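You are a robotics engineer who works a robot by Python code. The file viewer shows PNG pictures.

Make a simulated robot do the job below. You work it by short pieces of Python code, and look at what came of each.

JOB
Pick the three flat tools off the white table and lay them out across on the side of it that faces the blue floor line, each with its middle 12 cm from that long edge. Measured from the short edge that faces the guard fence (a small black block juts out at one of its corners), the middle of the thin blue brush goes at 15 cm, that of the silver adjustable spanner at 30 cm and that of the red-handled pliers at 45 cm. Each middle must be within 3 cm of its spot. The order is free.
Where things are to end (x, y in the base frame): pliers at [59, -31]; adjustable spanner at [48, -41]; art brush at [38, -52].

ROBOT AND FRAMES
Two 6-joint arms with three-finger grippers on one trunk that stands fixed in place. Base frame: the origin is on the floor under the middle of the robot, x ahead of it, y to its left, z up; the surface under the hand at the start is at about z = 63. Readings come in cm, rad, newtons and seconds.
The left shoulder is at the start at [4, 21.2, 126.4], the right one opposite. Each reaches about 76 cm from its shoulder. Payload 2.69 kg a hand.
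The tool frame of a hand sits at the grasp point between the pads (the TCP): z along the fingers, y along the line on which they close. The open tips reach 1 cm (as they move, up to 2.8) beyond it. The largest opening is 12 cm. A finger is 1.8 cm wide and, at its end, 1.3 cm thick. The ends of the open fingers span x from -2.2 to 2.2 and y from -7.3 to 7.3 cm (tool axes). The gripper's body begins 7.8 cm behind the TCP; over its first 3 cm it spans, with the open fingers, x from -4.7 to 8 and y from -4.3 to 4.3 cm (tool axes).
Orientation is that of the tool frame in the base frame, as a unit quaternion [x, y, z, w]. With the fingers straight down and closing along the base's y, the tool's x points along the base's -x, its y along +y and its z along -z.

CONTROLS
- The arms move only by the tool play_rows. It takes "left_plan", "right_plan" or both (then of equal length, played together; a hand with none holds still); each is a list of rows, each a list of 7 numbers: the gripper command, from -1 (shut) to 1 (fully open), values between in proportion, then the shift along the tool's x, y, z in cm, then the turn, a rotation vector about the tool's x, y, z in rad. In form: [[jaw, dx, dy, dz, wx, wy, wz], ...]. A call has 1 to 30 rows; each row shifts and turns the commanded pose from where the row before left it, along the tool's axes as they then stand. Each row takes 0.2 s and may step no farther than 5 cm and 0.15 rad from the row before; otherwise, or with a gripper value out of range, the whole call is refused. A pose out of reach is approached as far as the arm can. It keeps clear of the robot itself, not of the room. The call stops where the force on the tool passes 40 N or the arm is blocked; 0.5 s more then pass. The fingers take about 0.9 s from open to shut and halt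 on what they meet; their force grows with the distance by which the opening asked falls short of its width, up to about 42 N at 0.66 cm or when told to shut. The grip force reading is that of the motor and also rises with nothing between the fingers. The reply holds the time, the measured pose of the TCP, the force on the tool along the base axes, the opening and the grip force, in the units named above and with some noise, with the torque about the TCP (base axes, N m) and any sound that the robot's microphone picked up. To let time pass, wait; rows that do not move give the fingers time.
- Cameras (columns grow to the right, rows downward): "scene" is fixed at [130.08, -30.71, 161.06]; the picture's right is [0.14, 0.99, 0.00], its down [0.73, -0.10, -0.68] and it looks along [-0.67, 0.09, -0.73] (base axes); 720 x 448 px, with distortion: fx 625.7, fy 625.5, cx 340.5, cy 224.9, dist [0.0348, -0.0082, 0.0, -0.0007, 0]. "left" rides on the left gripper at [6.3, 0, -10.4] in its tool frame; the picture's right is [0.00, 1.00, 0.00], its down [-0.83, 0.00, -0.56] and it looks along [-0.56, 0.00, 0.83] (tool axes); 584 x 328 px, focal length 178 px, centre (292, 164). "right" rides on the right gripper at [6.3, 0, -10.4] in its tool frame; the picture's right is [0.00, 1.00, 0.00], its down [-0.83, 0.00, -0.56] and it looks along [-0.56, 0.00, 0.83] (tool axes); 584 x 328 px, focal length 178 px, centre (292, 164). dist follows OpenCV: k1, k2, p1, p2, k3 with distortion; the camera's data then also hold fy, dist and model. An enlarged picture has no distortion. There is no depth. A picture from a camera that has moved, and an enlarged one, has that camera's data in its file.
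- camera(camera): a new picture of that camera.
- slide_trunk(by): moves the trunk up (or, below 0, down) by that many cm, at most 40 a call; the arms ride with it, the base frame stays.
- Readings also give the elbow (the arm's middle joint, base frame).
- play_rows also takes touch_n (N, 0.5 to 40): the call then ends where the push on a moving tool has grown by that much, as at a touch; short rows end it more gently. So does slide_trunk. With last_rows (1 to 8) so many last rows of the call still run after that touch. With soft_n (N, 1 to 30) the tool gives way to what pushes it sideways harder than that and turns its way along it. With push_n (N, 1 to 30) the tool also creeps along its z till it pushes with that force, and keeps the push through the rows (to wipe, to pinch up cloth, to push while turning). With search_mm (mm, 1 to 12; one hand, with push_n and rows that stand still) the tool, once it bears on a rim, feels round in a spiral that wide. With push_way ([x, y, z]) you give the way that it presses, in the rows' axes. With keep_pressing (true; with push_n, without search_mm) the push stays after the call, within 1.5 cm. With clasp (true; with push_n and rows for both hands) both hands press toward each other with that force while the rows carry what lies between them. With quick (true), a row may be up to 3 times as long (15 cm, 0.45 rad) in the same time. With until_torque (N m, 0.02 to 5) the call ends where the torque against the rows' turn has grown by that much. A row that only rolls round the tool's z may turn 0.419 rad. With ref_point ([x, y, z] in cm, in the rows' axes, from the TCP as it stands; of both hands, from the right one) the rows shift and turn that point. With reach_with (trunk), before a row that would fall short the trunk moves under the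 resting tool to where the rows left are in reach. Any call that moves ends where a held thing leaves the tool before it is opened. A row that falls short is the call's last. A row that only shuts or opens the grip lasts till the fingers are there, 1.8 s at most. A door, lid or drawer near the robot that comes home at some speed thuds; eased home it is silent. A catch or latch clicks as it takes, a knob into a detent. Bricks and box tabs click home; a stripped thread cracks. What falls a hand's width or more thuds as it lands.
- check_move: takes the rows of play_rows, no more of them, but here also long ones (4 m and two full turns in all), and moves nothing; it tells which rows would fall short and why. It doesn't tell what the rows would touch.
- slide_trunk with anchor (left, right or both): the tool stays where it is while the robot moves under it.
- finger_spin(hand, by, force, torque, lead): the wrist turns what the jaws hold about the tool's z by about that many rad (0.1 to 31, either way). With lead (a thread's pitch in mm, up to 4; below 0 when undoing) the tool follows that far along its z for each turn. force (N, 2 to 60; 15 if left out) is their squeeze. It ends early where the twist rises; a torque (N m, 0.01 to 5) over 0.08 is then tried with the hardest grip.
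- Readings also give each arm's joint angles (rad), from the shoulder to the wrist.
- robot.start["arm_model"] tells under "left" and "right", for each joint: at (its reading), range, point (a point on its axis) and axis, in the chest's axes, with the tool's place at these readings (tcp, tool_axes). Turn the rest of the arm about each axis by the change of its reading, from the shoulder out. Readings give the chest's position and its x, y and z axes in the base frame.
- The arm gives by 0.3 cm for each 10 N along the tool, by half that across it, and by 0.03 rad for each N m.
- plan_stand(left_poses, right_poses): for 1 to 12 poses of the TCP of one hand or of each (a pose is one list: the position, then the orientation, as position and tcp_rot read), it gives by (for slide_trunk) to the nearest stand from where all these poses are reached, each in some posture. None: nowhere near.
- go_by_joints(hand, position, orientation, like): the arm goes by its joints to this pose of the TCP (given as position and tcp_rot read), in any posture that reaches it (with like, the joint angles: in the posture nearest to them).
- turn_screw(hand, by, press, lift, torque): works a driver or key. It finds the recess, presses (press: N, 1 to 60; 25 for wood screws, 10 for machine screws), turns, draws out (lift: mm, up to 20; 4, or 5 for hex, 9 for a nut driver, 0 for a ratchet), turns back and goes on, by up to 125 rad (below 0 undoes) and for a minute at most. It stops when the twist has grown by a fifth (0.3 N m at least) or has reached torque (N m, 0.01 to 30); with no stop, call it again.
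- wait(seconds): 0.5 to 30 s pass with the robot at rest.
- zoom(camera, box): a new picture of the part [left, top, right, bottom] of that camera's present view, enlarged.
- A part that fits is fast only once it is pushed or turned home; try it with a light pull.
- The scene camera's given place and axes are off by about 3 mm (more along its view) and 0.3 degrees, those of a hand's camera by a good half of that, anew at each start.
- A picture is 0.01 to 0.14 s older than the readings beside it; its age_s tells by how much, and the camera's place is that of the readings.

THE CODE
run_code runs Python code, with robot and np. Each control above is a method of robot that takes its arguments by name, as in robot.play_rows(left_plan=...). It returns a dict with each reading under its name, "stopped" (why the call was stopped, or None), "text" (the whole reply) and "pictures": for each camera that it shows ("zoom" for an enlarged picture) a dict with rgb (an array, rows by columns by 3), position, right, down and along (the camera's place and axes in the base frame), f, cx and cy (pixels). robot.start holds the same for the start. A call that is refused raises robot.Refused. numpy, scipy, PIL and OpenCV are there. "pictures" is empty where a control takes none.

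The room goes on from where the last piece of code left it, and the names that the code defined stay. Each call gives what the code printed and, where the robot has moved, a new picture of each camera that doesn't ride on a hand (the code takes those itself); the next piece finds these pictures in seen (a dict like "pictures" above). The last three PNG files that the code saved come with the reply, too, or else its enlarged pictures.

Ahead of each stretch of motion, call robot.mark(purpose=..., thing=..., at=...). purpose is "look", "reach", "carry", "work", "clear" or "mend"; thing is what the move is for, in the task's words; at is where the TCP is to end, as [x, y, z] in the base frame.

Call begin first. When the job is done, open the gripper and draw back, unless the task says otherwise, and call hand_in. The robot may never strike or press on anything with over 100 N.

Request:
begin()

```text
The code runs in /workdir/runs/start0.
time_s: 0.0
left_position: [35.65, 21.17, 83.55]
left_tcp_rot: [0.0, 1.0, 0.0, 0.001]
left_ft_force: [0.6, -0.8, 0.1]
left_wrist_torque: [0.01, -0.04, 0.02]
left_width: 11.97
left_finger_force: 0.1
left_joint angles: [0.206, 0.0, 0.0, 1.787, 0.0, -1.991, 0.0]
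left_elbow: [12.72, 21.19, 98.4]
right_position: [37.65, -38.83, 83.49]
right_tcp_rot: [0.0, 1.0, -0.001, 0.0]
right_ft_force: [-0.1, -0.3, -0.7]
right_wrist_torque: [0.01, -0.01, 0.04]
right_width: 12.01
right_finger_force: 0.1
right_joint angles: [0.291, 0.539, 0.0, 1.464, 0.525, -1.77, -0.056]
right_elbow: [13.84, -36.27, 103.2]
trunk travel left (down, up): [-39.1, 10.6]
chest position: [-0.03, -0.07, 126.32]
chest axes: [[1.0, 0.0, -0.0002], [0.0, 1.0, 0.0001], [0.0002, -0.0001, 1.0]]
at 0 s; pictures: scene
```

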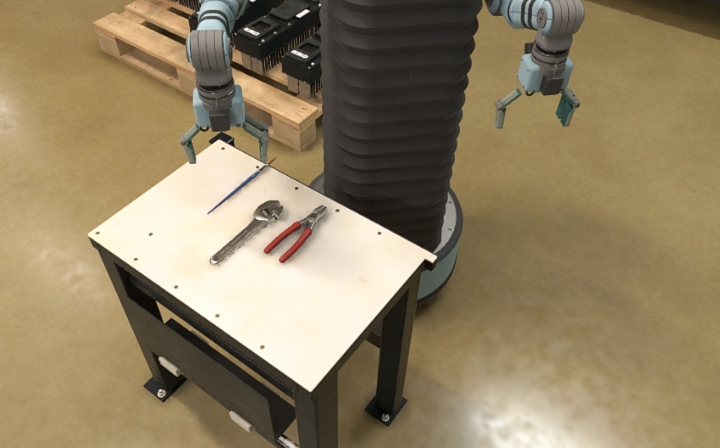

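```python
from PIL import Image
import cv2, json
print({k:v for k,v in robot.start.items() if k not in('pictures','text')})
print({k:(v if k!='rgb' else v.shape) for k,v in robot.start['pictures']['scene'].items()})
def save(p,name): Image.fromarray(p['rgb'].astype(np.uint8)).save(name)
z1=robot.zoom(camera='scene',box=[180,140,360,280])['pictures']['zoom']
print({k:(v if k!='rgb' else v.shape) for k,v in z1.items()})
save(z1,'z1.png')
z2=robot.zoom(camera='scene',box=[60,110,460,410])['pictures']['zoom']
save(z2,'z2.png')
r0=robot.camera(camera='right')['pictures']['right']
print({k:(v if k!='rgb' else v.shape) for k,v in r0.items()})
save(r0,'r0.png')
```

```text
{'stopped': None, 'time_s': 0.0, 'left_position': [35.65, 21.17, 83.55], 'left_tcp_rot': [0.0, 1.0, 0.0, 0.001], 'left_ft_force': [0.6, -0.8, 0.1], 'left_wrist_torque': [0.01, -0.04, 0.02], 'left_width': 11.97, 'left_finger_force': 0.1, 'left_joint angles': [0.206, 0.0, 0.0, 1.787, 0.0, -1.991, 0.0], 'left_elbow': [12.72, 21.19, 98.4], 'right_position': [37.65, -38.83, 83.49], 'right_tcp_rot': [0.0, 1.0, -0.001, 0.0], 'right_ft_force': [-0.1, -0.3, -0.7], 'right_wrist_torque': [0.01, -0.01, 0.04], 'right_width': 12.01, 'right_finger_force': 0.1, 'right_joint angles': [0.291, 0.539, 0.0, 1.464, 0.525, -1.77, -0.056], 'right_elbow': [13.84, -36.27, 103.2], 'trunk travel left (down, up)': [-39.1, 10.6], 'chest position': [-0.03, -0.07, 126.32], 'chest axes': [[1.0, 0.0, -0.0002], [0.0, 1.0, 0.0001], [0.0002, -0.0001, 1.0]], 'arm_model': {'left': {'at': [0.20543, 0.0, 0.0, 1.78634, 0.0, -1.99177, 0.0], 'range': [[-1.15192, 2.96706], [-0.40143, 2.56563], [0.0, 0.0], [0.03491, 2.51327], [-2.86234, 2.86234], [-2.00713, 2.00713], [-3.00197, 3.00197]], 'point': [[3.98, 14.75, 0.01], [3.98, 21.22, 0.01], [5.78, 21.22,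 -8.6], [12.68, 21.22, -28.12], [20.79, 21.22, -27.53], [35.61, 21.22, -20.89], [35.61, 21.22, -26.39]], 'axis': [[0.0, -1.0, 0.0001], [0.979, 0.0, 0.2041], [0.0, 0.0, 0.0], [0.0, -1.0, 0.0001], [-0.9126, 0.0, -0.4088], [0.0, -1.0, 0.0001], [-0.0002, 0.0001, 1.0]], 'slides': [False, False, False, False, False, False, False], 'tcp': [35.61, 21.21, -42.93], 'tool_axes': [[-1.0, 0.0, -0.0002], [0.0, 1.0, -0.0001], [0.0002, -0.0001, -1.0]]}, 'right': {'at': [0.29147, 0.53843, 0.0, 1.46346, 0.52465, -1.76994, -0.0562], 'range': [[-1.15192, 2.96706], [-0.40143, 2.56563], [0.0, 0.0], [0.03491, 2.51327], [-2.86234, 2.86234], [-2.00713, 2.00713], [-3.00197, 3.00197]], 'point': [[3.98, -14.73, 0.01], [3.98, -21.19, 0.01], [6.15, -25.7, -7.22], [13.87, -36.23, -23.29], [21.75, -38.06, -24.13], [37.65, -38.95, -20.92], [37.65, -38.96, -26.42]], 'axis': [[0.0, -1.0, 0.0001], [-0.9578, 0.0, -0.2876], [0.0, 0.0, 0.0], [-0.1475, -0.8584, 0.4913], [0.9787, -0.0549, 0.1979], [-0.0561, -0.9984, 0.0002], [0.0001, -0.0002, -1.0]], 'slides': [False, False, False, False, False, False, False], 'tcp': [37.65, -38.96, -42.96], 'tool_axes': [[-1.0, -0.0002, -0.0001], [-0.0002, 1.0, -0.0002], [0.0001, -0.0002, -1.0]]}}}
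{'position': array([130.08, -30.71, 161.06]), 'right': array([0.1388, 0.9903, 0.    ]), 'down': array([ 0.7276, -0.102 , -0.6784]), 'along': array([-0.6718,  0.0942, -0.7347]), 'f': 625.7, 'cx': 340.5, 'cy': 224.9, 'fy': 625.5, 'dist': array([ 0.0348, -0.0082,  0.    , -0.0007,  0.    ]), 'model': 'radial', 'age_s': 0.098, 'rgb': (448, 720, 3)}
{'position': array([130.08, -30.71, 161.06]), 'right': array([0.1388, 0.9903, 0.    ]), 'down': array([ 0.7276, -0.102 , -0.6784]), 'along': array([-0.6718,  0.0942, -0.7347]), 'f': 2012.5, 'cx': 585.9, 'cy': 272.8, 'age_s': 0.098, 'rgb': (450, 720, 3)}
{'position': array([ 31.38, -38.98,  93.92]), 'right': array([-0.0055,  1.    , -0.0013]), 'down': array([0.8309, 0.0052, 0.5563]), 'along': array([ 0.5563,  0.0019, -0.831 ]), 'f': 178.0, 'cx': 292.0, 'cy': 164.0, 'age_s': 0.097, 'rgb': (328, 584, 3)}
at 0 s; pictures: z1.png, z2.png, r0.png
```

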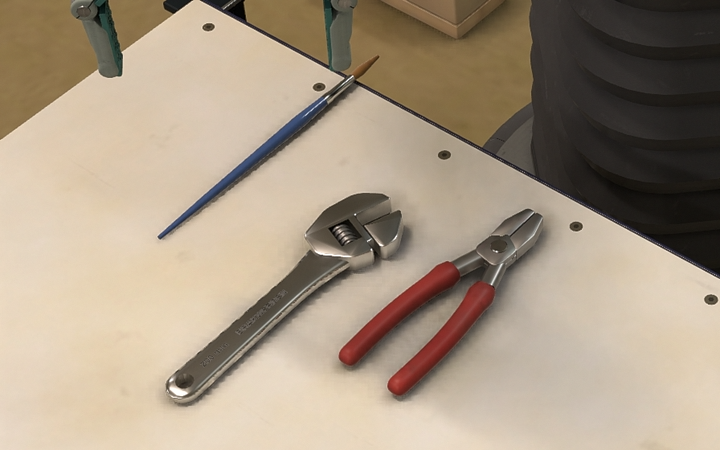

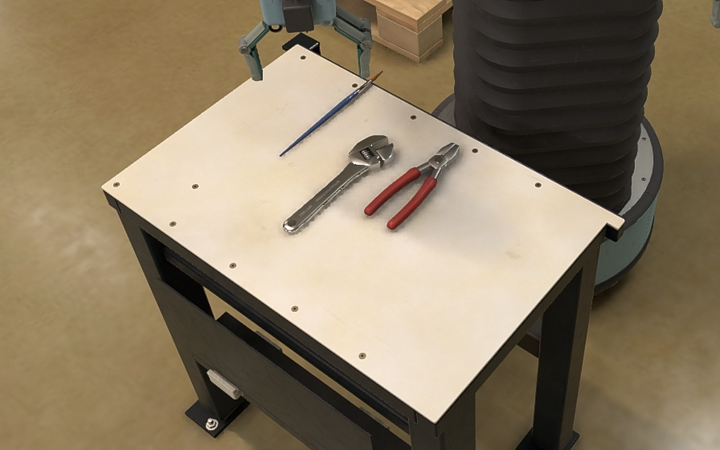

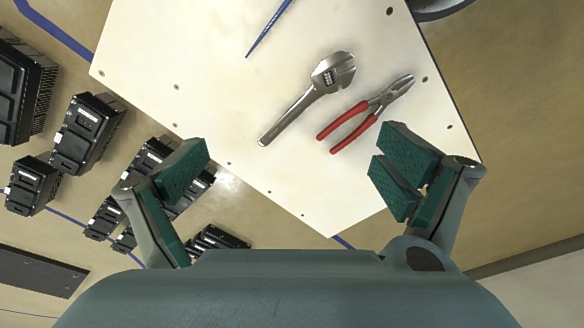

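```python
S=robot.start['pictures']['scene']
def ray(p,u,v):
    x=(u-p['cx'])/p['f']; y=(v-p['cy'])/p.get('fy',p['f'])
    if 'dist' in p:
        K=np.array([[p['f'],0,p['cx']],[0,p['fy'],p['cy']],[0,0,1]])
        x,y=cv2.undistortPoints(np.array([[[u,v]]],float),K,np.array(p['dist'],float))[0,0]
    d=x*np.array(p['right'])+y*np.array(p['down'])+np.array(p['along'])
    return np.array(p['position'],float),d/np.linalg.norm(d)
def onz(p,u,v,z):
    o,d=ray(p,u,v); return o+d*(z-o[2])/d[2]
def tri(*obs):
    A=np.zeros((3,3));b=np.zeros(3);R=[]
    for p,u,v in obs:
        o,d=ray(p,u,v);M=np.eye(3)-np.outer(d,d);A+=M;b+=M@o;R.append((o,M))
    X=np.linalg.solve(A,b); return X.round(2),[round(float(np.linalg.norm(M@(X-o))),2) for o,M in R]
def proj(p,X):
    d=np.array(X,float)-p['position'];z=d@p['along']
    return np.array([p['cx']+p['f']*(d@p['right'])/z,p['cy']+p.get('fy',p['f'])*(d@p['down'])/z])
print('corner far-right',tri((z2,102,187),(r0,89,73)))
print('corner far-left',tri((z2,436,423),(r0,329,238)))
print('brush tail',tri((z1,159,237),(r0,246,57)))
print('spanner tail',tri((z1,173,398),(r0,260,145)))
print('plier h1',tri((z1,345,359),(r0,318,139)))
print('plier h2',tri((z1,394,389),(r0,332,153)))
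print('screw',tri((z1,444,155),(r0,389,11)))
print('screw',tri((z1,576,226),(r0,425,79)))
print('screw',tri((z1,711,299),(r0,450,127)))
for n,(u,v) in dict(a=(102,187),b=(436,423),c=(297,44),d=(624,220),e=(607,222)).items(): print(n,onz(z2,u,v,63))
zr=robot.zoom(camera='right',box=[220,0,440,170])['pictures']['zoom'];save(zr,'zr.png')
l0=robot.camera(camera='left')['pictures']['left'];save(l0,'l0.png')
```

```text
corner far-right (array([ 35.29, -71.07,  62.5 ]), [0.08, 0.08])
corner far-left (array([ 78.04, -28.22,  62.83]), [0.21, 0.21])
brush tail (array([ 32.93, -46.08,  62.72]), [0.15, 0.15])
spanner tail (array([ 47.57, -45.19,  63.18]), [0.05, 0.05])
plier h1 (array([ 46.08, -34.22,  63.49]), [0.16, 0.16])
plier h2 (array([ 49.04, -31.27,  63.61]), [0.21, 0.21])
screw (array([ 27.63, -26.28,  62.85]), [0.16, 0.16])
screw (array([ 35.82, -18.06,  62.91]), [0.16, 0.16])
screw (array([ 43.76, -10.22,  63.03]), [0.16, 0.16])
a [ 35.84068908 -70.79298436  63.        ]
b [ 78.17961704 -28.43192089  63.        ]
c [  8.22118839 -43.52591577  63.        ]
d [5.18262708e+01 3.30530107e-02 6.30000000e+01]
e [51.8503913  -2.32886371 63.        ]
at 0 s; pictures: zr.png, l0.png
```

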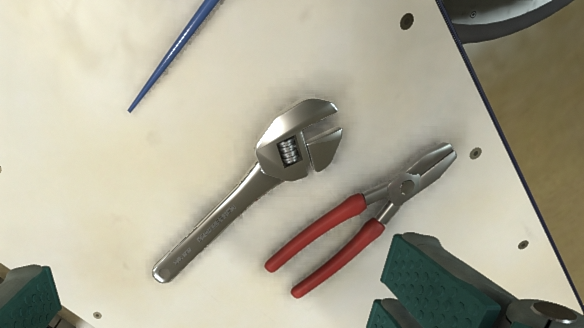

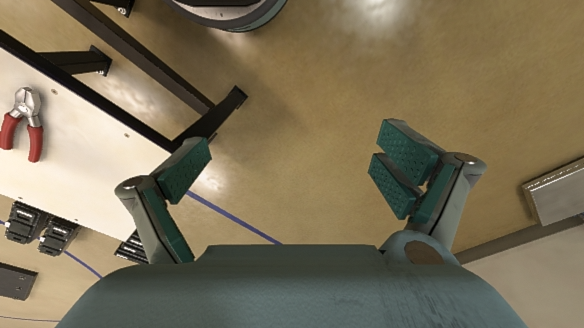

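```python
def ortho(p,z,x0,x1,y0,y1,s=20,grid=True):
    # rows: +x downward, cols: +y right
    xs=np.arange(x0,x1,1/s);ys=np.arange(y0,y1,1/s)
    X,Y=np.meshgrid(xs,ys,indexing='ij')
    D=np.stack([X,Y,np.full_like(X,z)],-1)-p['position']
    zz=D@p['along']
    u=p['cx']+p['f']*(D@p['right'])/zz; v=p['cy']+p.get('fy',p['f'])*(D@p['down'])/zz
    im=cv2.remap(p['rgb'].astype(np.uint8),u.astype(np.float32),v.astype(np.float32),cv2.INTER_CUBIC)
    if grid:
        for x in range(int(np.ceil(x0/5)*5),int(x1),5):
            r=int((x-x0)*s);cv2.line(im,(0,r),(im.shape[1],r),(0,160,0),1);cv2.putText(im,str(x),(2,r-2),0,0.45,(0,90,0),1)
        for y in range(int(np.ceil(y0/5)*5),int(y1),5):
            c=int((y-y0)*s);cv2.line(im,(c,0),(c,im.shape[0]),(0,160,0),1);cv2.putText(im,str(y),(c+2,12),0,0.45,(0,90,0),1)
    return im
Image.fromarray(ortho(z1,63.4,17,55,-52,-14)).save('o1.png')
Image.fromarray(ortho(zr,63.4,17,55,-52,-14)).save('o2.png')
z3=robot.zoom(camera='scene',box=[165,80,295,180])['pictures']['zoom'];save(z3,'z3.png')
```

```text
at 0 s; pictures: o1.png, o2.png, z3.png
```

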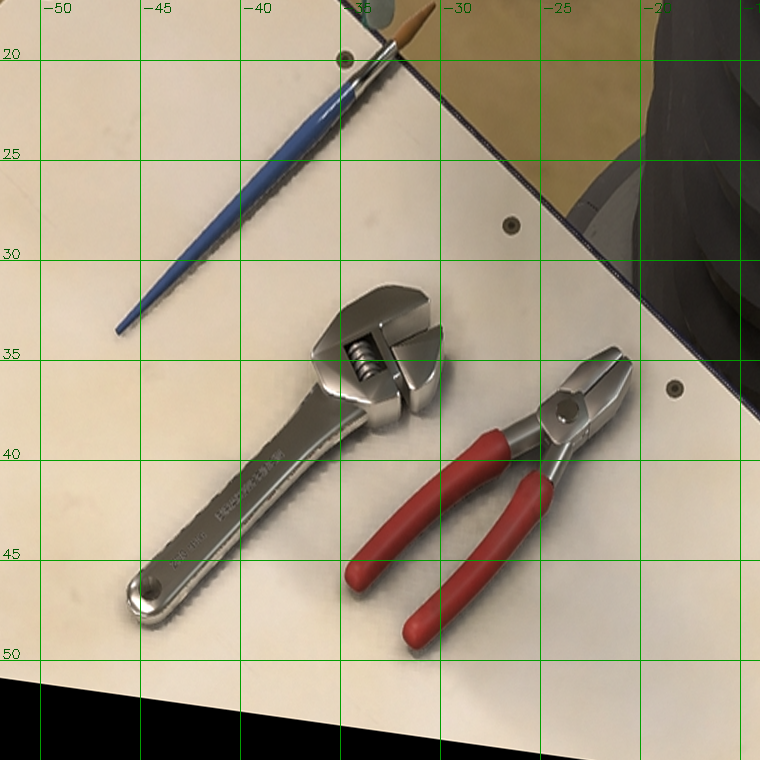

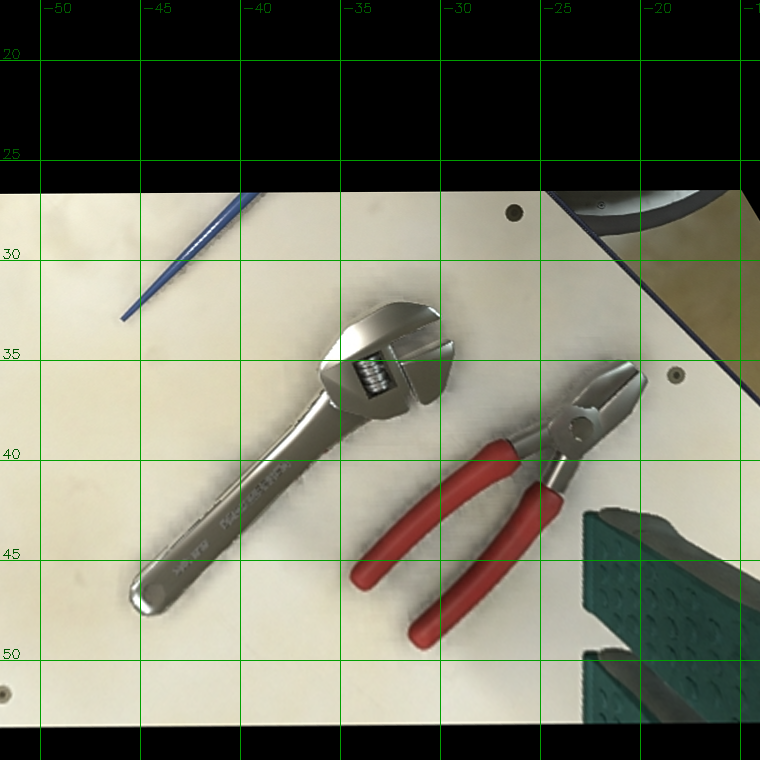

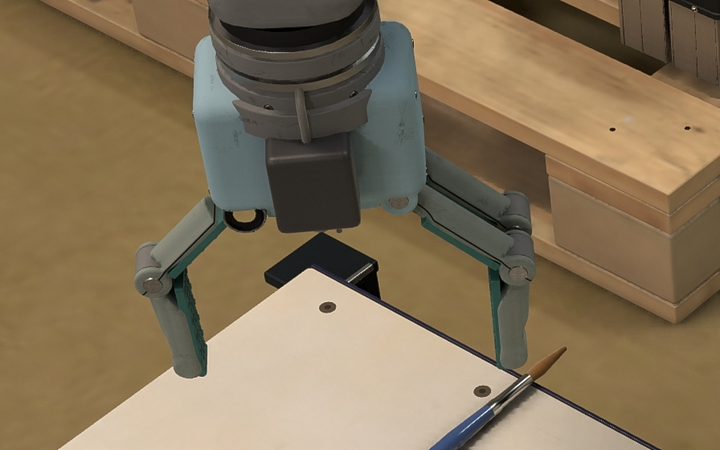

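```python
from scipy.spatial.transform import Rotation as Rot
from scipy.optimize import least_squares
AM=robot.start['arm_model']['right']
def fk(q):
    R=np.eye(3);t=np.zeros(3);pts=[]
    for i in range(7):
        a=np.array(AM['axis'][i]);p=np.array(AM['point'][i])
        pts.append(R@p+t)
        if np.linalg.norm(a)<.5: continue
        Ri=Rot.from_rotvec(a/np.linalg.norm(a)*(q[i]-AM['at'][i])).as_matrix()
        t=t+R@(p-Ri@p);R=R@Ri
    return R@np.array(AM['tcp'])+t,R@np.array(AM['tool_axes']).T,pts
idx=[0,1,3,4,5,6]
lo=np.array([AM['range'][i][0] for i in idx]);hi=np.array([AM['range'][i][1] for i in idx])
def ik(P,R,cz,q0=None):
    q0=np.array(AM['at'])[idx] if q0 is None else q0
    def f(x):
        q=np.zeros(7);q[idx]=x;p,r,_=fk(q)
        return np.r_[p+[0,0,cz]-P,30*Rot.from_matrix(r@R.T).as_rotvec()]
    s=least_squares(f,q0,bounds=(lo,hi))
    q=np.zeros(7);q[idx]=s.x
    return s.x,np.linalg.norm(s.fun),fk(q)[2][3]+[0,0,cz]
def ori(axis_deg,tilt_deg=0):
    a=np.radians(axis_deg);x=np.array([np.cos(a),np.sin(a),0]);z=np.array([0,0,-1.]);y=np.cross(z,x)
    return np.c_[x,y,z]@Rot.from_rotvec([0,-np.radians(tilt_deg),0]).as_matrix()
print(ori(135,10).round(3))
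poses={'pl pick':(41.2,-26.4,65.5),'pl place':(58.4,-30.4,65.5),'sp pick':(39.8,-37.2,65.7),'sp place':(47.8,-40.9,65.7),'br pick':(25,-38,65.7),'br place':(37.6,-51.9,65.7)}
for n,P in poses.items():
  for tilt in ([0,8,12,16,20] if n[:2]=='pl' else [0,5]):
    ok=[]
    for cz in np.arange(88,137,1.):
        q,e,el=ik(np.array(P),ori(135,tilt),cz)
        if e<0.02 and q[2]>0.4: ok.append(cz)
    print(n,tilt,(min(ok),max(ok)) if ok else None)
for tilt in [0,8,12,16,20]:
    qq=list(Rot.from_matrix(ori(135,tilt)).as_quat())
    print(tilt,robot.plan_stand(right_poses=[list(poses['pl pick'])+qq,list(poses['pl place'])+qq])['text'])
```

```text
[[-0.696  0.707  0.123]
 [ 0.696  0.707 -0.123]
 [-0.174  0.    -0.985]]
pl pick 0 (np.float64(106.0), np.float64(125.0))
pl pick 8 (np.float64(104.0), np.float64(127.0))
pl pick 12 (np.float64(103.0), np.float64(128.0))
pl pick 16 (np.float64(102.0), np.float64(128.0))
pl pick 20 (np.float64(100.0), np.float64(128.0))
pl place 0 None
pl place 8 (np.float64(88.0), np.float64(94.0))
pl place 12 (np.float64(88.0), np.float64(100.0))
pl place 16 (np.float64(88.0), np.float64(103.0))
pl place 20 (np.float64(88.0), np.float64(106.0))
sp pick 0 (np.float64(102.0), np.float64(123.0))
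sp pick 5 (np.float64(101.0), np.float64(125.0))
sp place 0 (np.float64(95.0), np.float64(110.0))
sp place 5 (np.float64(95.0), np.float64(114.0))
br pick 0 (np.float64(98.0), np.float64(133.0))
br pick 5 (np.float64(99.0), np.float64(134.0))
br place 0 (np.float64(93.0), np.float64(115.0))
br place 5 (np.float64(90.0), np.float64(118.0))
0 by: None
8 by: None
12 by: None
16 by: None
20 by: None
at 0 s; pictures: scene
```

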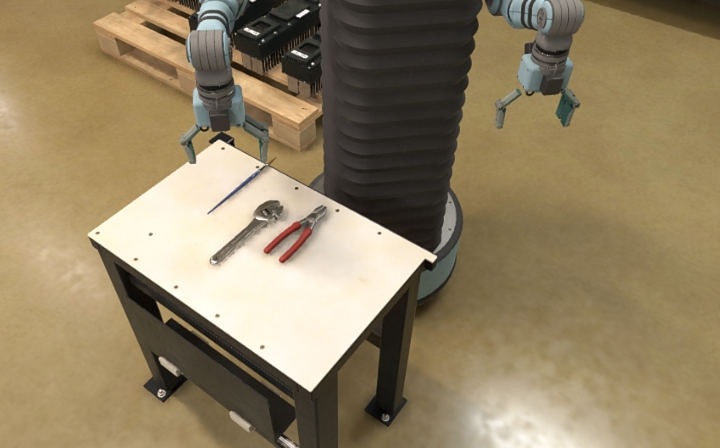

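```python
def ps(*L):
    return robot.plan_stand(right_poses=[[float(v) for v in list(P)+list(Rot.from_matrix(R).as_quat())] for P,R in L])['text']
for tilt in [0,8,12,16,20,25]:
    print(tilt,'pick',ps((poses['pl pick'],ori(135,tilt))),[ (d,ps(((58.8-.707*d,-30.7+.707*d,65.5),ori(135,tilt)))) for d in (0,1,2,3,4.5)])
for n in ['sp pick','sp place','br pick','br place']:
    print(n,ps((poses[n],ori(135,0))))
print(ps(*[(poses[n],ori(135,0)) for n in ['sp pick','sp place','br pick','br place']]))
z4=robot.zoom(camera='scene',box=[240,190,350,270])['pictures']['zoom'];save(z4,'z4.png')
z5=robot.zoom(camera='right',box=[305,60,425,160])['pictures']['zoom'];save(z5,'z5.png')
z6=robot.zoom(camera='left',box=[0,75,100,175])['pictures']['zoom'];save(z6,'z6.png')
```

```text
0 pick by: -20.0 [(0, 'by: None'), (1, 'by: None'), (2, 'by: None'), (3, 'by: None'), (4.5, 'by: None')]
8 pick by: -20.0 [(0, 'by: None'), (1, 'by: None'), (2, 'by: None'), (3, 'by: None'), (4.5, 'by: -30.0')]
12 pick by: -20.0 [(0, 'by: None'), (1, 'by: None'), (2, 'by: None'), (3, 'by: -30.0'), (4.5, 'by: -30.0')]
16 pick by: -20.0 [(0, 'by: None'), (1, 'by: None'), (2, 'by: -30.0'), (3, 'by: -30.0'), (4.5, 'by: -30.0')]
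20 pick by: -20.0 [(0, 'by: -30.0'), (1, 'by: -30.0'), (2, 'by: -30.0'), (3, 'by: -30.0'), (4.5, 'by: -30.0')]
25 pick by: -20.0 [(0, 'by: -30.0'), (1, 'by: -30.0'), (2, 'by: -30.0'), (3, 'by: -30.0'), (4.5, 'by: -30.0')]
sp pick by: -20.0
sp place by: -30.0
br pick by: -10.0
br place by: -30.0
by: None
at 0 s; pictures: scene, z4.png, z5.png, z6.png
```

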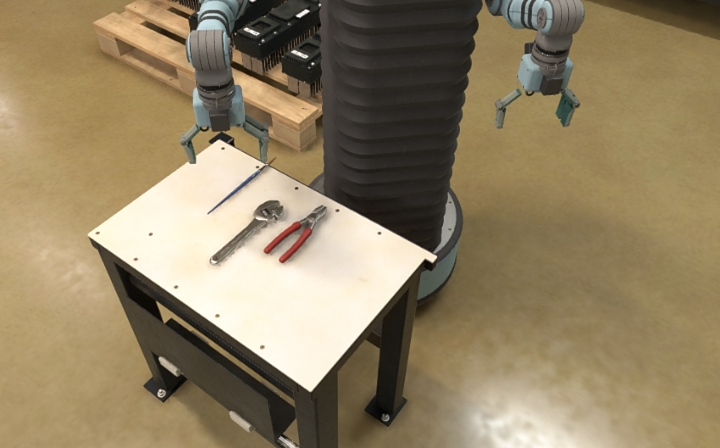

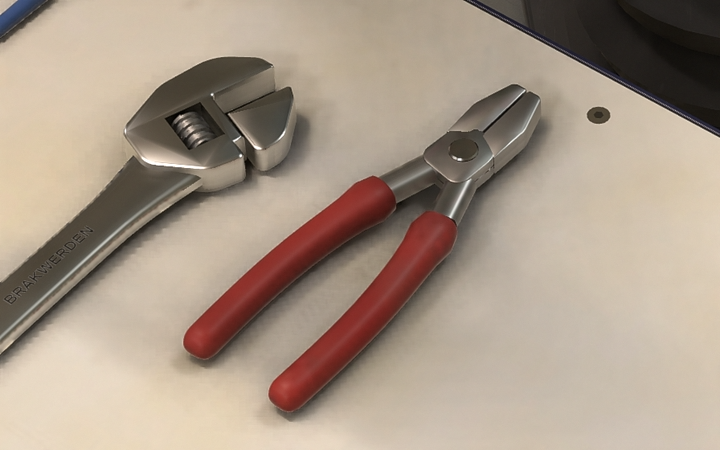

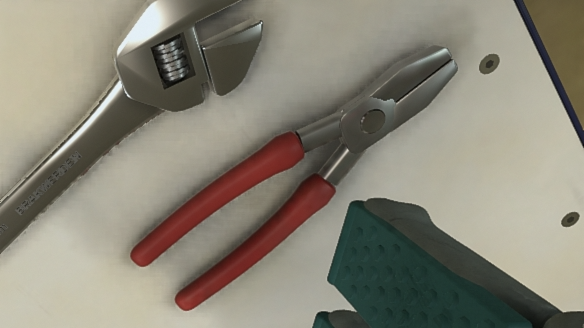

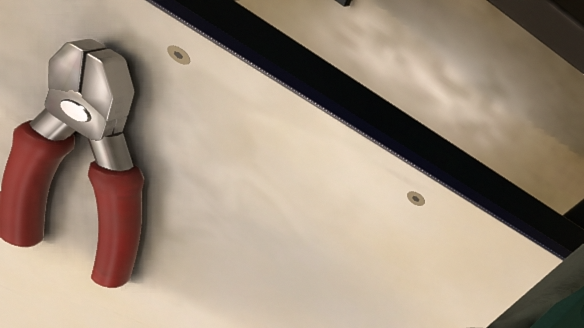

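```python
def mkrows(way,P0,R0,j0):
    """way: list of (P,R,jaw) absolute -> rows relative"""
    rows=[];P=np.array(P0,float);R=R0
    for P1,R1,j in way:
        d=R.T@(np.array(P1,float)-P);w=Rot.from_matrix(R.T@R1).as_rotvec()
        rows.append([float(j)]+[float(v) for v in d]+[float(v) for v in w]);P=np.array(P1,float);R=R1
    return rows
P0=np.array(robot.start['right_position']);R0=Rot.from_quat(robot.start['right_tcp_rot']).as_matrix()
for tilt in [0,8,12,16,20]:
  for d in [0.5,1.5]:
    r=robot.check_move(right_plan=mkrows([((58.8-.707*d,-30.7+.707*d,65.5),ori(135,tilt),0)],P0,R0,1))
    print(tilt,d,r['text'])
print()
# the same arm poses with the trunk as it is (equal to trunk -30 / -34)
for dz in (28,34):
 for tilt in [8,12,16,20]:
    d=0.7
    r=robot.check_move(right_plan=mkrows([((50,-30,85),ori(135,tilt),0),((58.8-.707*d,-30.7+.707*d,65.5+dz),ori(135,tilt),0)],P0,R0,1))
    print(dz,tilt,d,r['text'])
```

```text
0 0.5 right hand would fall short: row 1 (row 1: the arm is stretched; short by 16.0 cm and 0.454 rad; no clear posture reaches the last pose from here; with reach_with the robot looks for a place from which the rows are in reach)
0 1.5 right hand would fall short: row 1 (row 1: the arm is stretched; short by 15.5 cm and 0.436 rad; no clear posture reaches the last pose from here; with reach_with the robot looks for a place from which the rows are in reach)
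8 0.5 right hand would fall short: row 1 (row 1: the arm is stretched; short by 14.6 cm and 0.401 rad; the last pose is in reach with the trunk moved by -30.0 cm; with reach_with the robot looks for a place from which the rows are in reach)
8 1.5 right hand would fall short: row 1 (row 1: the arm is stretched; short by 14.0 cm and 0.384 rad; the last pose is in reach with the trunk moved by -30.0 cm; with reach_with the robot looks for a place from which the rows are in reach)
12 0.5 right hand would fall short: row 1 (row 1: the arm is stretched; short by 13.9 cm and 0.384 rad; the last pose is in reach with the trunk moved by -25.0 cm; with reach_with the robot looks for a place from which the rows are in reach)
12 1.5 right hand would fall short: row 1 (row 1: the arm is stretched; short by 13.2 cm and 0.367 rad; the last pose is in reach with the trunk moved by -25.0 cm; with reach_with the robot looks for a place from which the rows are in reach)
16 0.5 right hand would fall short: row 1 (row 1: the arm is stretched; short by 13.1 cm and 0.384 rad; the last pose is in reach with the trunk moved by -25.0 cm; with reach_with the robot looks for a place from which the rows are in reach)
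16 1.5 right hand would fall short: row 1 (row 1: the arm is stretched; short by 12.4 cm and 0.367 rad; the last pose is in reach with the trunk moved by -20.0 cm; with reach_with the robot looks for a place from which the rows are in reach)
20 0.5 right hand would fall short: row 1 (row 1: the arm is stretched; short by 12.4 cm and 0.367 rad; the last pose is in reach with the trunk moved by -20.0 cm; with reach_with the robot looks for a place from which the rows are in reach)
20 1.5 right hand would fall short: row 1 (row 1: the arm is stretched; short by 11.7 cm and 0.349 rad; the last pose is in reach with the trunk moved by -30.0 cm; with reach_with the robot looks for a place from which the rows are in reach)

28 8 0.7 right hand would fall short: row 2 (row 2: the arm is stretched; short by 0.4 cm and 0.0 rad; the last pose is in reach with the trunk moved by -5.0 cm; with reach_with the robot looks for a place from which the rows are in reach)
28 12 0.7 every row is in reach
28 16 0.7 every row is in reach
28 20 0.7 every row is in reach
34 8 0.7 every row is in reach
34 12 0.7 every row is in reach
34 16 0.7 every row is in reach
34 20 0.7 every row is in reach
at 0 s; pictures: scene
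```

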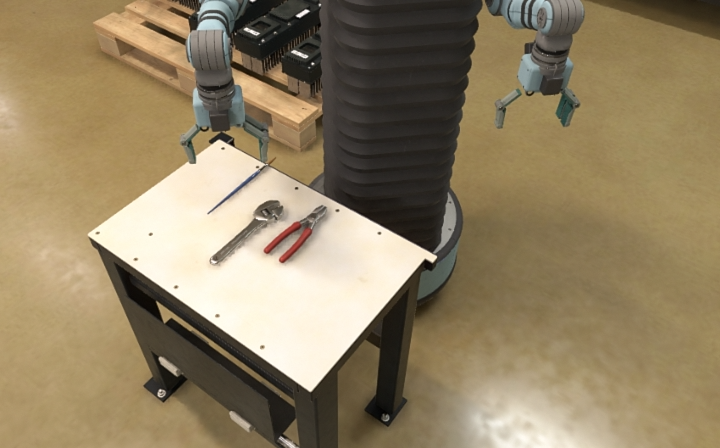

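```python
C0=np.array([35.5,-71.0]);U=np.array([1,1])/2**.5;N=np.array([-1,1])/2**.5
def T2B(u,n,z): return np.r_[C0+u*U+n*N,z]
def B2T(P): return np.array([(np.array(P[:2])-C0)@U,(np.array(P[:2])-C0)@N,P[2]]).round(2)
def orthoT(p,z,u0,u1,n0,n1,s=30,g=2):
    us=np.arange(u0,u1,1/s);ns=np.arange(n1,n0,-1/s)
    Nn,Uu=np.meshgrid(ns,us,indexing='ij')
    XY=C0+Uu[...,None]*U+Nn[...,None]*N
    D=np.concatenate([XY,np.full(Uu.shape+(1,),z)],-1)-p['position']
    zz=D@p['along']
    u=p['cx']+p['f']*(D@p['right'])/zz; v=p['cy']+p.get('fy',p['f'])*(D@p['down'])/zz
    u[zz<=0]=-1
    im=cv2.remap(p['rgb'].astype(np.uint8),u.astype(np.float32),v.astype(np.float32),cv2.INTER_CUBIC)
    ov=im.copy()
    for n in range(int(np.ceil(n0/g)*g),int(n1)+1,g):
        r=int(round((n1-n)*s));cv2.line(ov,(0,r),(im.shape[1],r),(0,160,0),1)
    for uu in range(int(np.ceil(u0/g)*g),int(u1)+1,g):
        c=int(round((uu-u0)*s));cv2.line(ov,(c,0),(c,im.shape[0]),(0,160,0),1)
    im=cv2.addWeighted(im,.55,ov,.45,0)
    for n in range(int(np.ceil(n0/g)*g),int(n1)+1,g): cv2.putText(im,str(n),(2,int((n1-n)*s)-2),0,0.4,(0,90,0),1)
    for uu in range(int(np.ceil(u0/g)*g),int(u1)+1,g): cv2.putText(im,str(uu),(int((uu-u0)*s)+2,12),0,0.4,(0,90,0),1)
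    return im
print('rivet top',tri((z4,463,148),(z5,372,122),(z6,75,110)))
print('screw',tri((z4,598,115),(z5,489,63),(z6,178,55)))
print('tip slit',tri((z4,527,91),(z5,453,59),(z6,106,49)))
print('spanner jaw tip',tri((z4,290,87),(z5,263,21)))
Image.fromarray(orthoT(z1,63.6,20,42,12,42)).save('o1.png')
Image.fromarray(orthoT(zr,63.6,20,42,12,42)).save('o2.png')
print([B2T([*t,0]) for t in [(59,-31),(48,-41),(38,-52)]])
```

```text
rivet top (array([ 38.15, -23.49,  64.09]), [0.19, 0.22, 0.16])
screw (array([ 35.76, -17.98,  62.74]), [0.21, 0.2, 0.11])
tip slit (array([ 35.31, -20.46,  63.68]), [0.44, 0.33, 0.33])
spanner jaw tip (array([ 34.  , -29.77,  64.22]), [0.18, 0.18])
[array([44.9 , 11.67,  0.  ]), array([30.05, 12.37,  0.  ]), array([15.2 , 11.67,  0.  ])]
at 0 s; pictures: o1.png, o2.png
```

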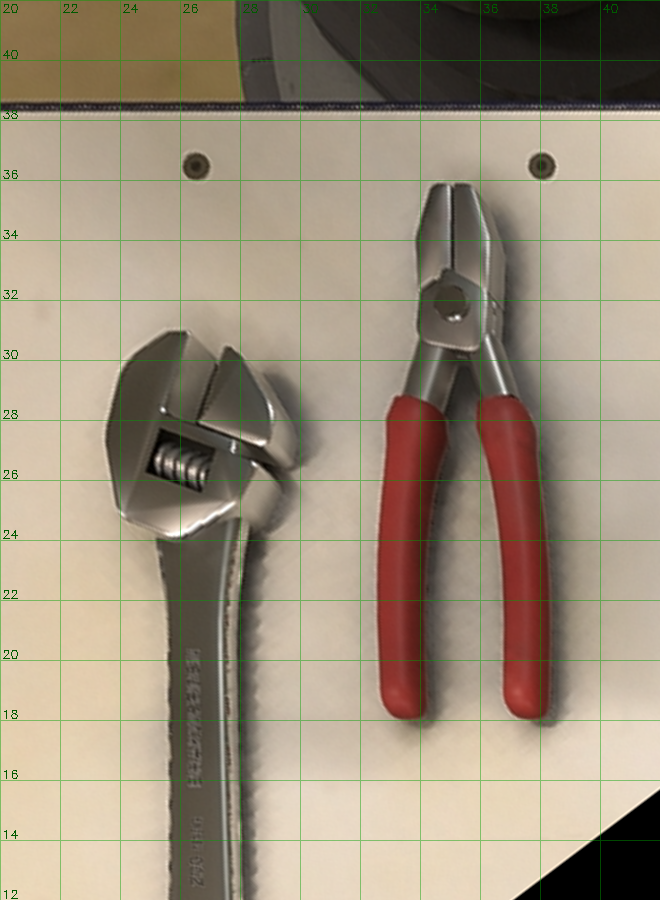

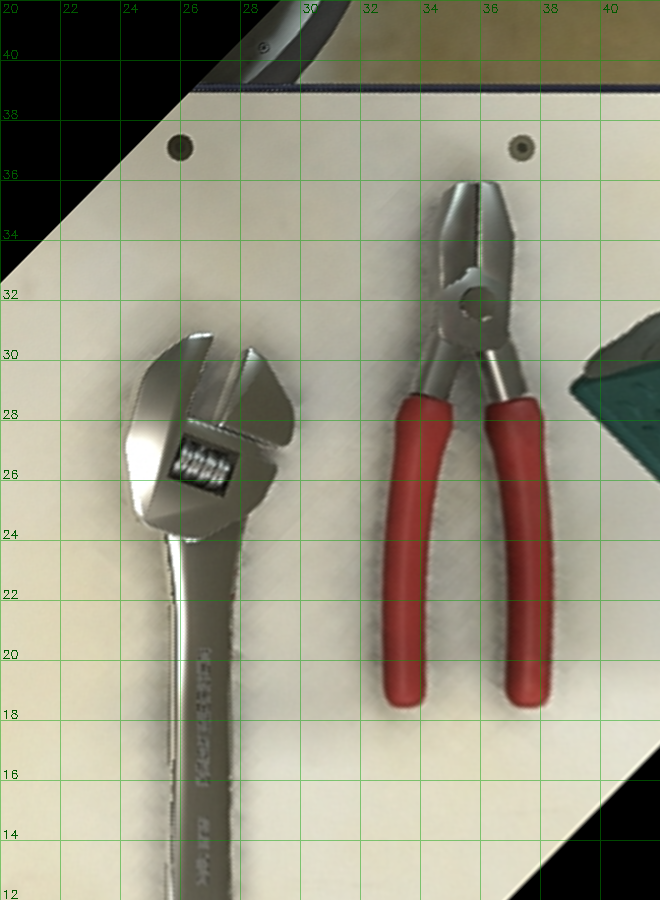

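```python
from scipy.interpolate import BSpline
def jaw(w): return float(np.clip(w/6-1,-1,1))
def curve(pts,n=400):
    pts=np.array(pts,float);k=min(2,len(pts)-1);m=len(pts)
    t=np.r_[[0]*k,np.linspace(0,1,m-k+1),[1]*k]
    return BSpline(t,pts,k)(np.linspace(0,1,n))
def sm(x): x=np.clip(x,0,1);return x*x*(3-2*x)
def path(pts,R1=None,j1=None,step=2.2,rspan=(0,1),jspan=(0,1),nmin=3):
    Pa,Ra,ja=CMD['P'],CMD['R'],CMD['j']
    R1=Ra if R1 is None else R1; j1=ja if j1 is None else j1
    c=curve([Pa]+list(pts));s=np.r_[0,np.cumsum(np.linalg.norm(np.diff(c,axis=0),axis=1))]
    w=Rot.from_matrix(Ra.T@R1).as_rotvec()
    n=max(nmin,int(np.ceil(1.5*s[-1]/step)),int(np.ceil(1.5*np.linalg.norm(w)/0.14/(rspan[1]-rspan[0]))))
    way=[]
    for i in range(1,n+1):
        t=i/n;d=sm(t)*s[-1]
        P=np.array([np.interp(d,s,c[:,k]) for k in range(3)])
        R=Ra@Rot.from_rotvec(w*sm((t-rspan[0])/(rspan[1]-rspan[0]))).as_matrix()
        j=ja+(j1-ja)*np.clip((t-jspan[0])/(jspan[1]-jspan[0]),0,1)
        way.append((P,R,j))
    return way
def show(r):
    Rm=Rot.from_quat(r['right_tcp_rot']).as_matrix()
    print('stopped:',r['stopped'],'| t',r['time_s'],'| pos',r['right_position'],'T',B2T(r['right_position']),'cmd',CMD['P'].round(2),'rot err',Rot.from_matrix(Rm@CMD['R'].T).as_rotvec().round(3))
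    print('  F',r['right_ft_force'],'tq',r['right_wrist_torque'],'w',r['right_width'],'ff',r['right_finger_force'],'q',r['right_joint angles'],'elbow',r['right_elbow'],'chest',r['chest position'],'left',r['left_position'])
    for k in r:
        if 'sound' in k or 'heard' in k: print(k,r[k])
def rows_of(way): return mkrows(way,CMD['P'],CMD['R'],CMD['j'])
def play(way,**kw):
    r=robot.play_rows(right_plan=rows_of(way),**kw)
    CMD.update(P=np.array(way[-1][0]),R=way[-1][1],j=way[-1][2])
    show(r)
    if r['stopped']: CMD['P']=np.array(r['right_position']);print(r['text'])
    return r
CMD=dict(P=np.array([37.65,-38.93,83.45]),R=ori(180,0),j=1.0)
def rng(P,R):
    ok=[]
    for cz in np.arange(92,128,1.):
        q,e,el=ik(np.array(P),R,cz)
        if e<0.02 and q[2]>0.5 and abs(q[4])<1.99: ok.append(int(cz))
    return (min(ok),max(ok)) if ok else None
for tilt in (5,8):
    print(tilt,'hover',rng(T2B(35.5,32,70.5),ori(135,tilt)),'pick',rng(T2B(35.5,32,66),ori(135,tilt)),'mid',rng(T2B(40,25,72),ori(135,tilt)),'place',rng(T2B(45,16.9,66),ori(135,tilt)))
for tilt in (0,4):
    print(tilt,'sp hover',rng(T2B(26.8,21.3,70),ori(135,tilt)),'mid',rng(T2B(35,19,70),ori(135,tilt)),'sp place',rng(T2B(30,12.8,65.8),ori(135,tilt)))
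print(T2B(35.5,32,66))
```

```text
5 hover (112, 127) pick (107, 127) mid (109, 127) place (92, 104)
8 hover (111, 127) pick (107, 127) mid (108, 127) place (92, 106)
0 sp hover (107, 127) mid (105, 120) sp place (96, 110)
4 sp hover (107, 127) mid (105, 122) sp place (96, 113)
[ 37.97487373 -23.27029227  66.        ]
at 0 s; pictures: none, as the robot has not moved
```

```python
G=T2B(35.5,32.0,66.0)
robot.mark(purpose='reach',thing='red-handled pliers',at=[float(v) for v in G])
r=robot.slide_trunk(by=-12.5);CMD['P']=CMD['P']+[0,0,-12.5];show(r)
Rp=ori(135,8)
H=G-4.3*Rp[:,2]
way=path([H+[0,-2,1.0],H],Rp,jaw(5.0),step=2.6,jspan=(0,.7))
c=robot.check_move(right_plan=rows_of(way));print(len(way),c['text'])
if 'every row is in reach' in c['text'] and not r['stopped']:
    r=play(way)
    r1=robot.camera(camera='right')['pictures']['right'];save(r1,'r1.png')
    zr1=robot.zoom(camera='right',box=[192,80,392,230])['pictures']['zoom'];save(zr1,'zr1.png')
    zs1=robot.zoom(camera='scene',box=[255,140,385,250])['pictures']['zoom'];save(zs1,'zs1.png')
```

```text
stopped: None | t 2.1 | pos [37.63, -39.01, 70.98] T [24.13 21.11 70.98] cmd [ 37.65 -38.93  70.95] rot err [-0.002  0.     0.   ]
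  F [0.6, 0.4, 0.6] tq [0.01, 0.0, 0.0] w 12.01 ff 0.1 q [0.291, 0.539, 0.0, 1.463, 0.525, -1.77, -0.056] elbow [14.07, -36.29, 90.63] chest [0.02, -0.02, 114.01] left [35.73, 21.1, 71.11]
10 every row is in reach
stopped: None | t 4.4 | pos [37.58, -22.85, 70.3] T [35.52 32.58 70.3 ] cmd [ 37.55 -22.85  70.26] rot err [ 0.002  0.    -0.001]
  F [1.7, -0.3, -0.3] tq [-0.01, -0.01, -0.01] w 5.01 ff 0.0 q [0.188, -0.017, 0.0, 1.77, -0.119, -1.857, 0.75] elbow [12.12, -20.81, 85.55] chest [0.05, -0.01, 114.01] left [35.63, 21.14, 71.01]
at 4 s; pictures: scene, r1.png, zr1.png, zs1.png
```

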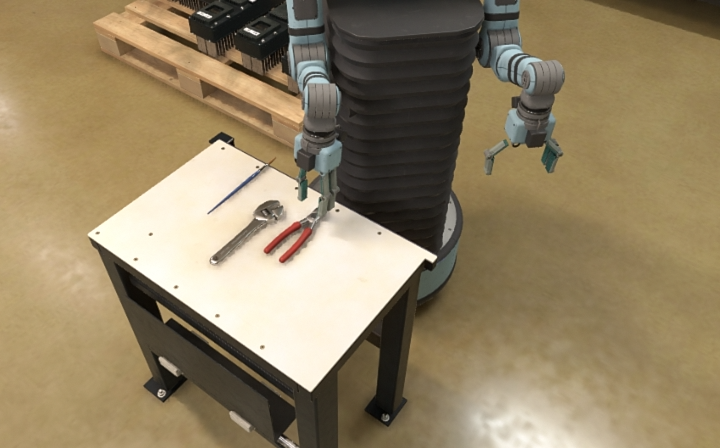

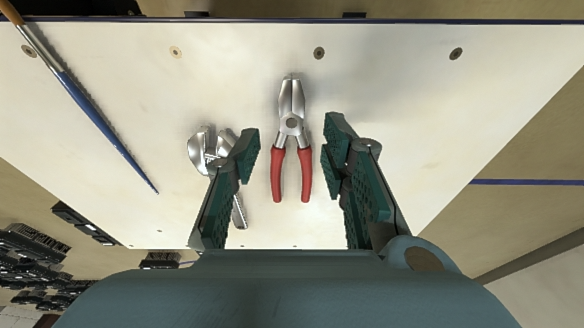

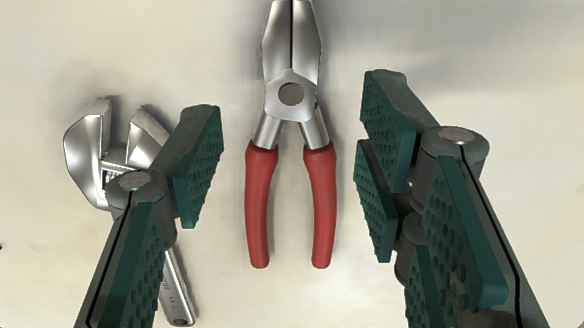

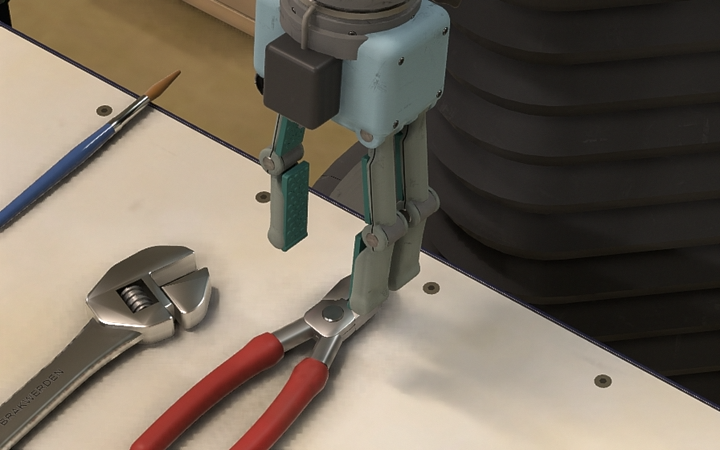

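```python
def blob(p,u,v,rad=9):
    im=p['rgb'].astype(float).mean(-1);u=int(round(u));v=int(round(v))
    w=im[max(v-rad,0):v+rad+1,u-rad:u+rad+1];bg=np.median(np.r_[w[0],w[-1],w[:,0],w[:,-1]])
    m=np.clip((bg-w)/ (0.6*(bg-w.min())),0,1);m[m<.25]=0
    yy,xx=np.mgrid[max(v-rad,0):v+rad+1,u-rad:u+rad+1]
    return p,(m*xx).sum()/m.sum()+.0,(m*yy).sum()/m.sum()+.0
for a,b,c in [((389,11),(175,52),(444,155)),((425,79),(319,53),(576,226)),((450,127),(456,54),(711,299))]:
    A=blob(r0,*a,rad=6);B=blob(r1,*b,rad=10);Cc=blob(z1,*c,rad=8)
    print(np.round(A[1:],1),np.round(B[1:],1),tri(A,B),tri(A,B,Cc))
X,e=tri((zr1,291,94),(z5,372,122),(z4,463,148));print('rivet',X,e,B2T(X))
Pm=CMD['P'];Rm=CMD['R']
def tool_on_y(p,u,v,y):
    o,d=ray(p,u,v);o=Rm.T@(o-Pm);d=Rm.T@d;return (o+d*(y-o[1])/d[1]).round(2)
def tool_on_x(p,u,v,x):
    o,d=ray(p,u,v);o=Rm.T@(o-Pm);d=Rm.T@d;return (o+d*(x-o[0])/d[0]).round(2)
print(tool_on_y(zr1,219,107,-2.5),tool_on_y(zr1,223,150,-2.5),tool_on_y(zr1,364,72,2.5),tool_on_y(zr1,360,118,2.5),tool_on_y(zr1,357,141,2.5),tool_on_y(zr1,354,179,2.5))
print(tool_on_x(zr1,219,107,.9),tool_on_x(zr1,223,150,-.9),tool_on_x(zr1,364,72,2.2),tool_on_x(zr1,354,179,-2.2))
X,e=tri((zr1,223,150),(zs1,285,251));print(Rm.T@(X-Pm),e)
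Image.fromarray(orthoT(r1,63.4,8,42,8,44,s=22)).save('o1.png')
Image.fromarray(orthoT(z1,63.4,8,42,8,44,s=22)).save('o2.png')
```

```text
[389.1  10.6] [174.9  51.7] (array([ 27.52, -26.23,  63.15]), [0.05, 0.05]) (array([ 27.52, -26.31,  62.89]), [0.16, 0.13, 0.18])
[424.6  79. ] [318.5  52.6] (array([ 35.73, -18.04,  63.02]), [0.03, 0.03]) (array([ 35.78, -18.07,  62.84]), [0.13, 0.05, 0.15])
[449.3 126.5] [455.4  53.3] (array([ 43.67, -10.08,  62.91]), [0.0, 0.0]) (array([ 43.68, -10.18,  62.9 ]), [0.08, 0.1, 0.18])
rivet [ 38.23 -23.58  64.31] [0.06, 0.15, 0.13] [35.46 31.6  64.31]
[ 1.04 -2.5   1.69] [-0.54 -2.5   1.59] [1.79 2.5  3.11] [0.12 2.5  2.92] [-0.9   2.5   3.02] [-2.51  2.5   2.77]
[ 0.9  -2.57  2.02] [-0.9  -2.63  2.24] [2.2  2.26 1.83] [-2.2   2.41  2.29]
[-1.22460052 -2.71852962  2.87657881] [0.04, 0.04]
at 4 s; pictures: o1.png, o2.png
```

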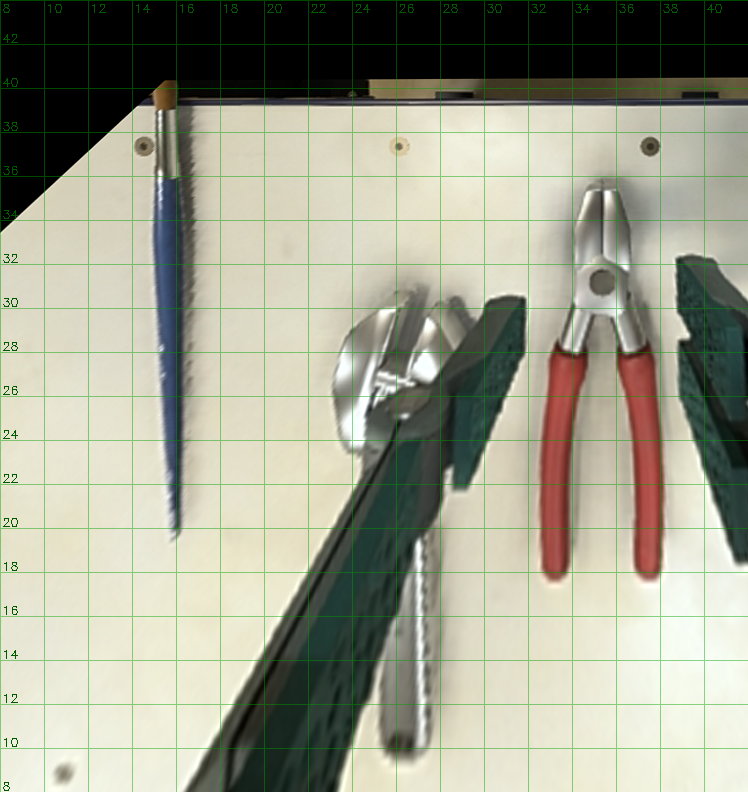

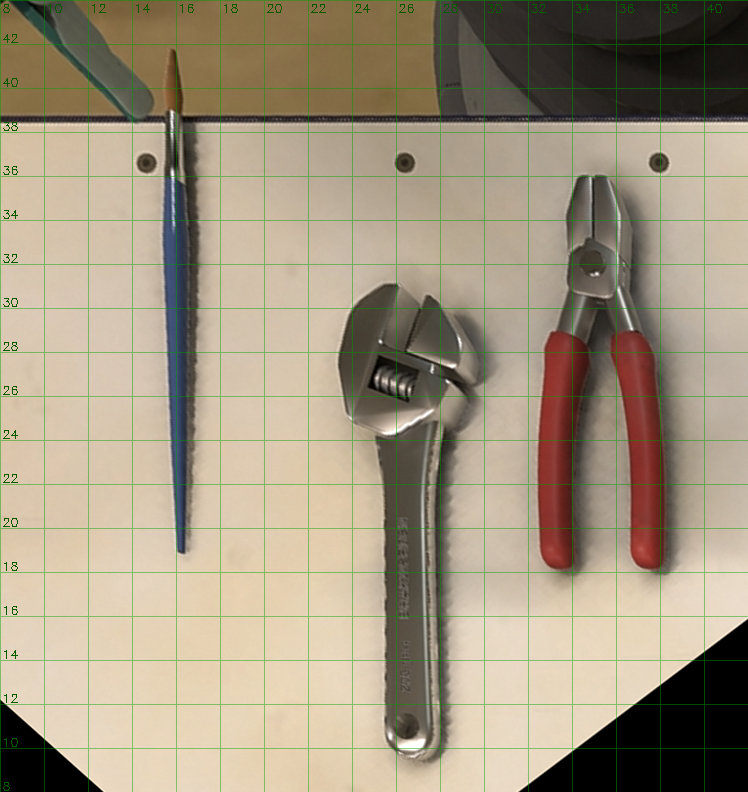

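```python
G=T2B(35.45,32.7,66.0)
robot.mark(purpose='reach',thing='red-handled pliers',at=[float(v) for v in G])
j=CMD['j']
way=[(np.r_[G[:2],z],Rp,j) for z in (68.6,67.0,66.5,66.25,66.1,65.95,65.8,65.65,65.5)]
way.append((np.r_[G[:2],65.7],Rp,j))
r=play(way,touch_n=3.5,last_rows=1)
r2=robot.zoom(camera='right',box=[192,80,392,230])['pictures']['zoom'];save(r2,'r2.png')
zs2=robot.zoom(camera='scene',box=[255,170,375,265])['pictures']['zoom'];save(zs2,'zs2.png')
```

```text
stopped: None | t 7.8 | pos [37.47, -22.89, 66.32] T [35.41 32.63 66.32] cmd [ 37.44 -22.81  65.7 ] rot err [ 0.005  0.003 -0.   ]
  F [-0.2, -0.2, -0.6] tq [-0.03, 0.01, -0.01] w 5.01 ff 0.0 q [0.159, -0.012, 0.0, 1.635, -0.108, -1.695, 0.768] elbow [11.35, -20.73, 85.36] chest [0.05, -0.01, 114.01] left [35.64, 21.14, 71.0]
at 8 s; pictures: scene, r2.png, zs2.png
```

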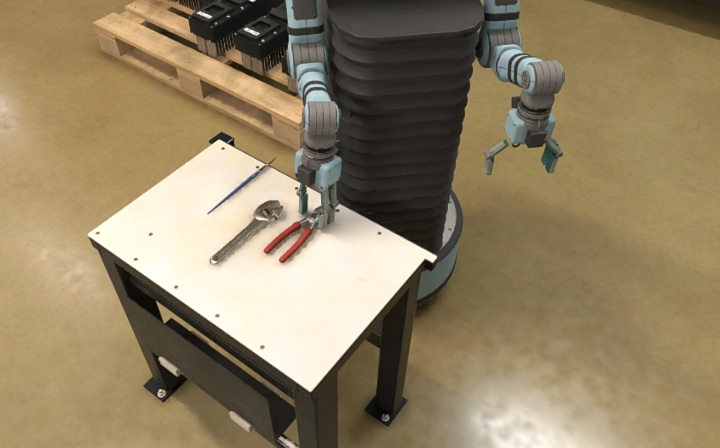

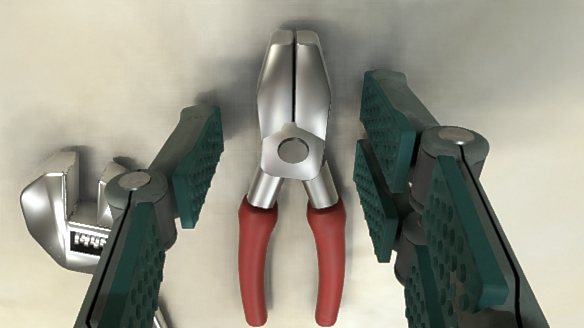

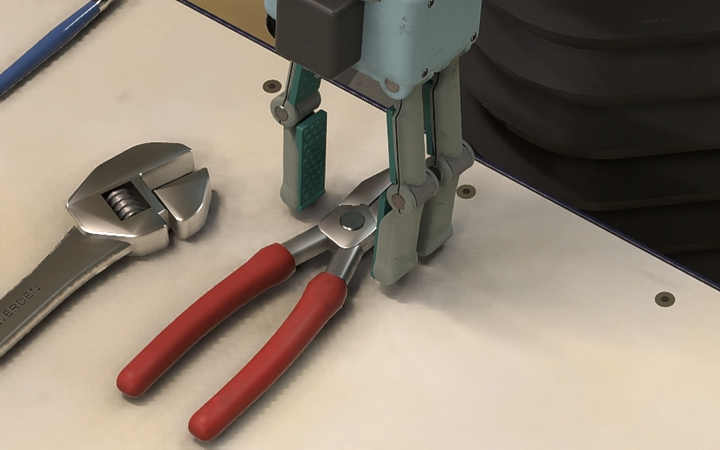

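```python
print(r['text']);print([k for k in r])
```

```text
time_s: 7.8
left_position: [35.64, 21.14, 71.0]
left_tcp_rot: [0.0, 1.0, 0.0, 0.001]
left_ft_force: [0.5, 0.7, 0.7]
left_wrist_torque: [-0.01, 0.0, 0.04]
left_width: 11.97
left_finger_force: 0.0
left_joint angles: [0.206, 0.0, 0.0, 1.784, -0.002, -1.99, 0.0]
left_elbow: [12.44, 21.36, 85.94]
right_position: [37.47, -22.89, 66.32]
right_tcp_rot: [0.382, 0.922, -0.025, 0.062]
right_ft_force: [-0.2, -0.2, -0.6]
right_wrist_torque: [-0.03, 0.01, -0.01]
right_width: 5.01
right_finger_force: 0.0
right_joint angles: [0.159, -0.012, 0.0, 1.635, -0.108, -1.695, 0.768]
right_elbow: [11.35, -20.73, 85.36]
right joints allow a turn about the tool's z of: [2.094, -3.665]
a touch in row 8; it went on from row 10
trunk travel left (down, up): [-26.7, 23.1]
chest position: [0.05, -0.01, 114.01]
chest axes: [[1.0, 0.0, -0.0002], [0.0, 1.0, 0.0], [0.0002, 0.0, 1.0]]
['stopped', 'text', 'time_s', 'left_position', 'left_tcp_rot', 'left_ft_force', 'left_wrist_torque', 'left_width', 'left_finger_force', 'left_joint angles', 'left_elbow', 'right_position', 'right_tcp_rot', 'right_ft_force', 'right_wrist_torque', 'right_width', 'right_finger_force', 'right_joint angles', 'right_elbow', "right joints allow a turn about the tool's z of", 'a touch in row 8; it went on from row 10', 'trunk travel left (down, up)', 'chest position', 'chest axes', 'pictures']
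at 8 s; pictures: none, as the robot has not moved
```

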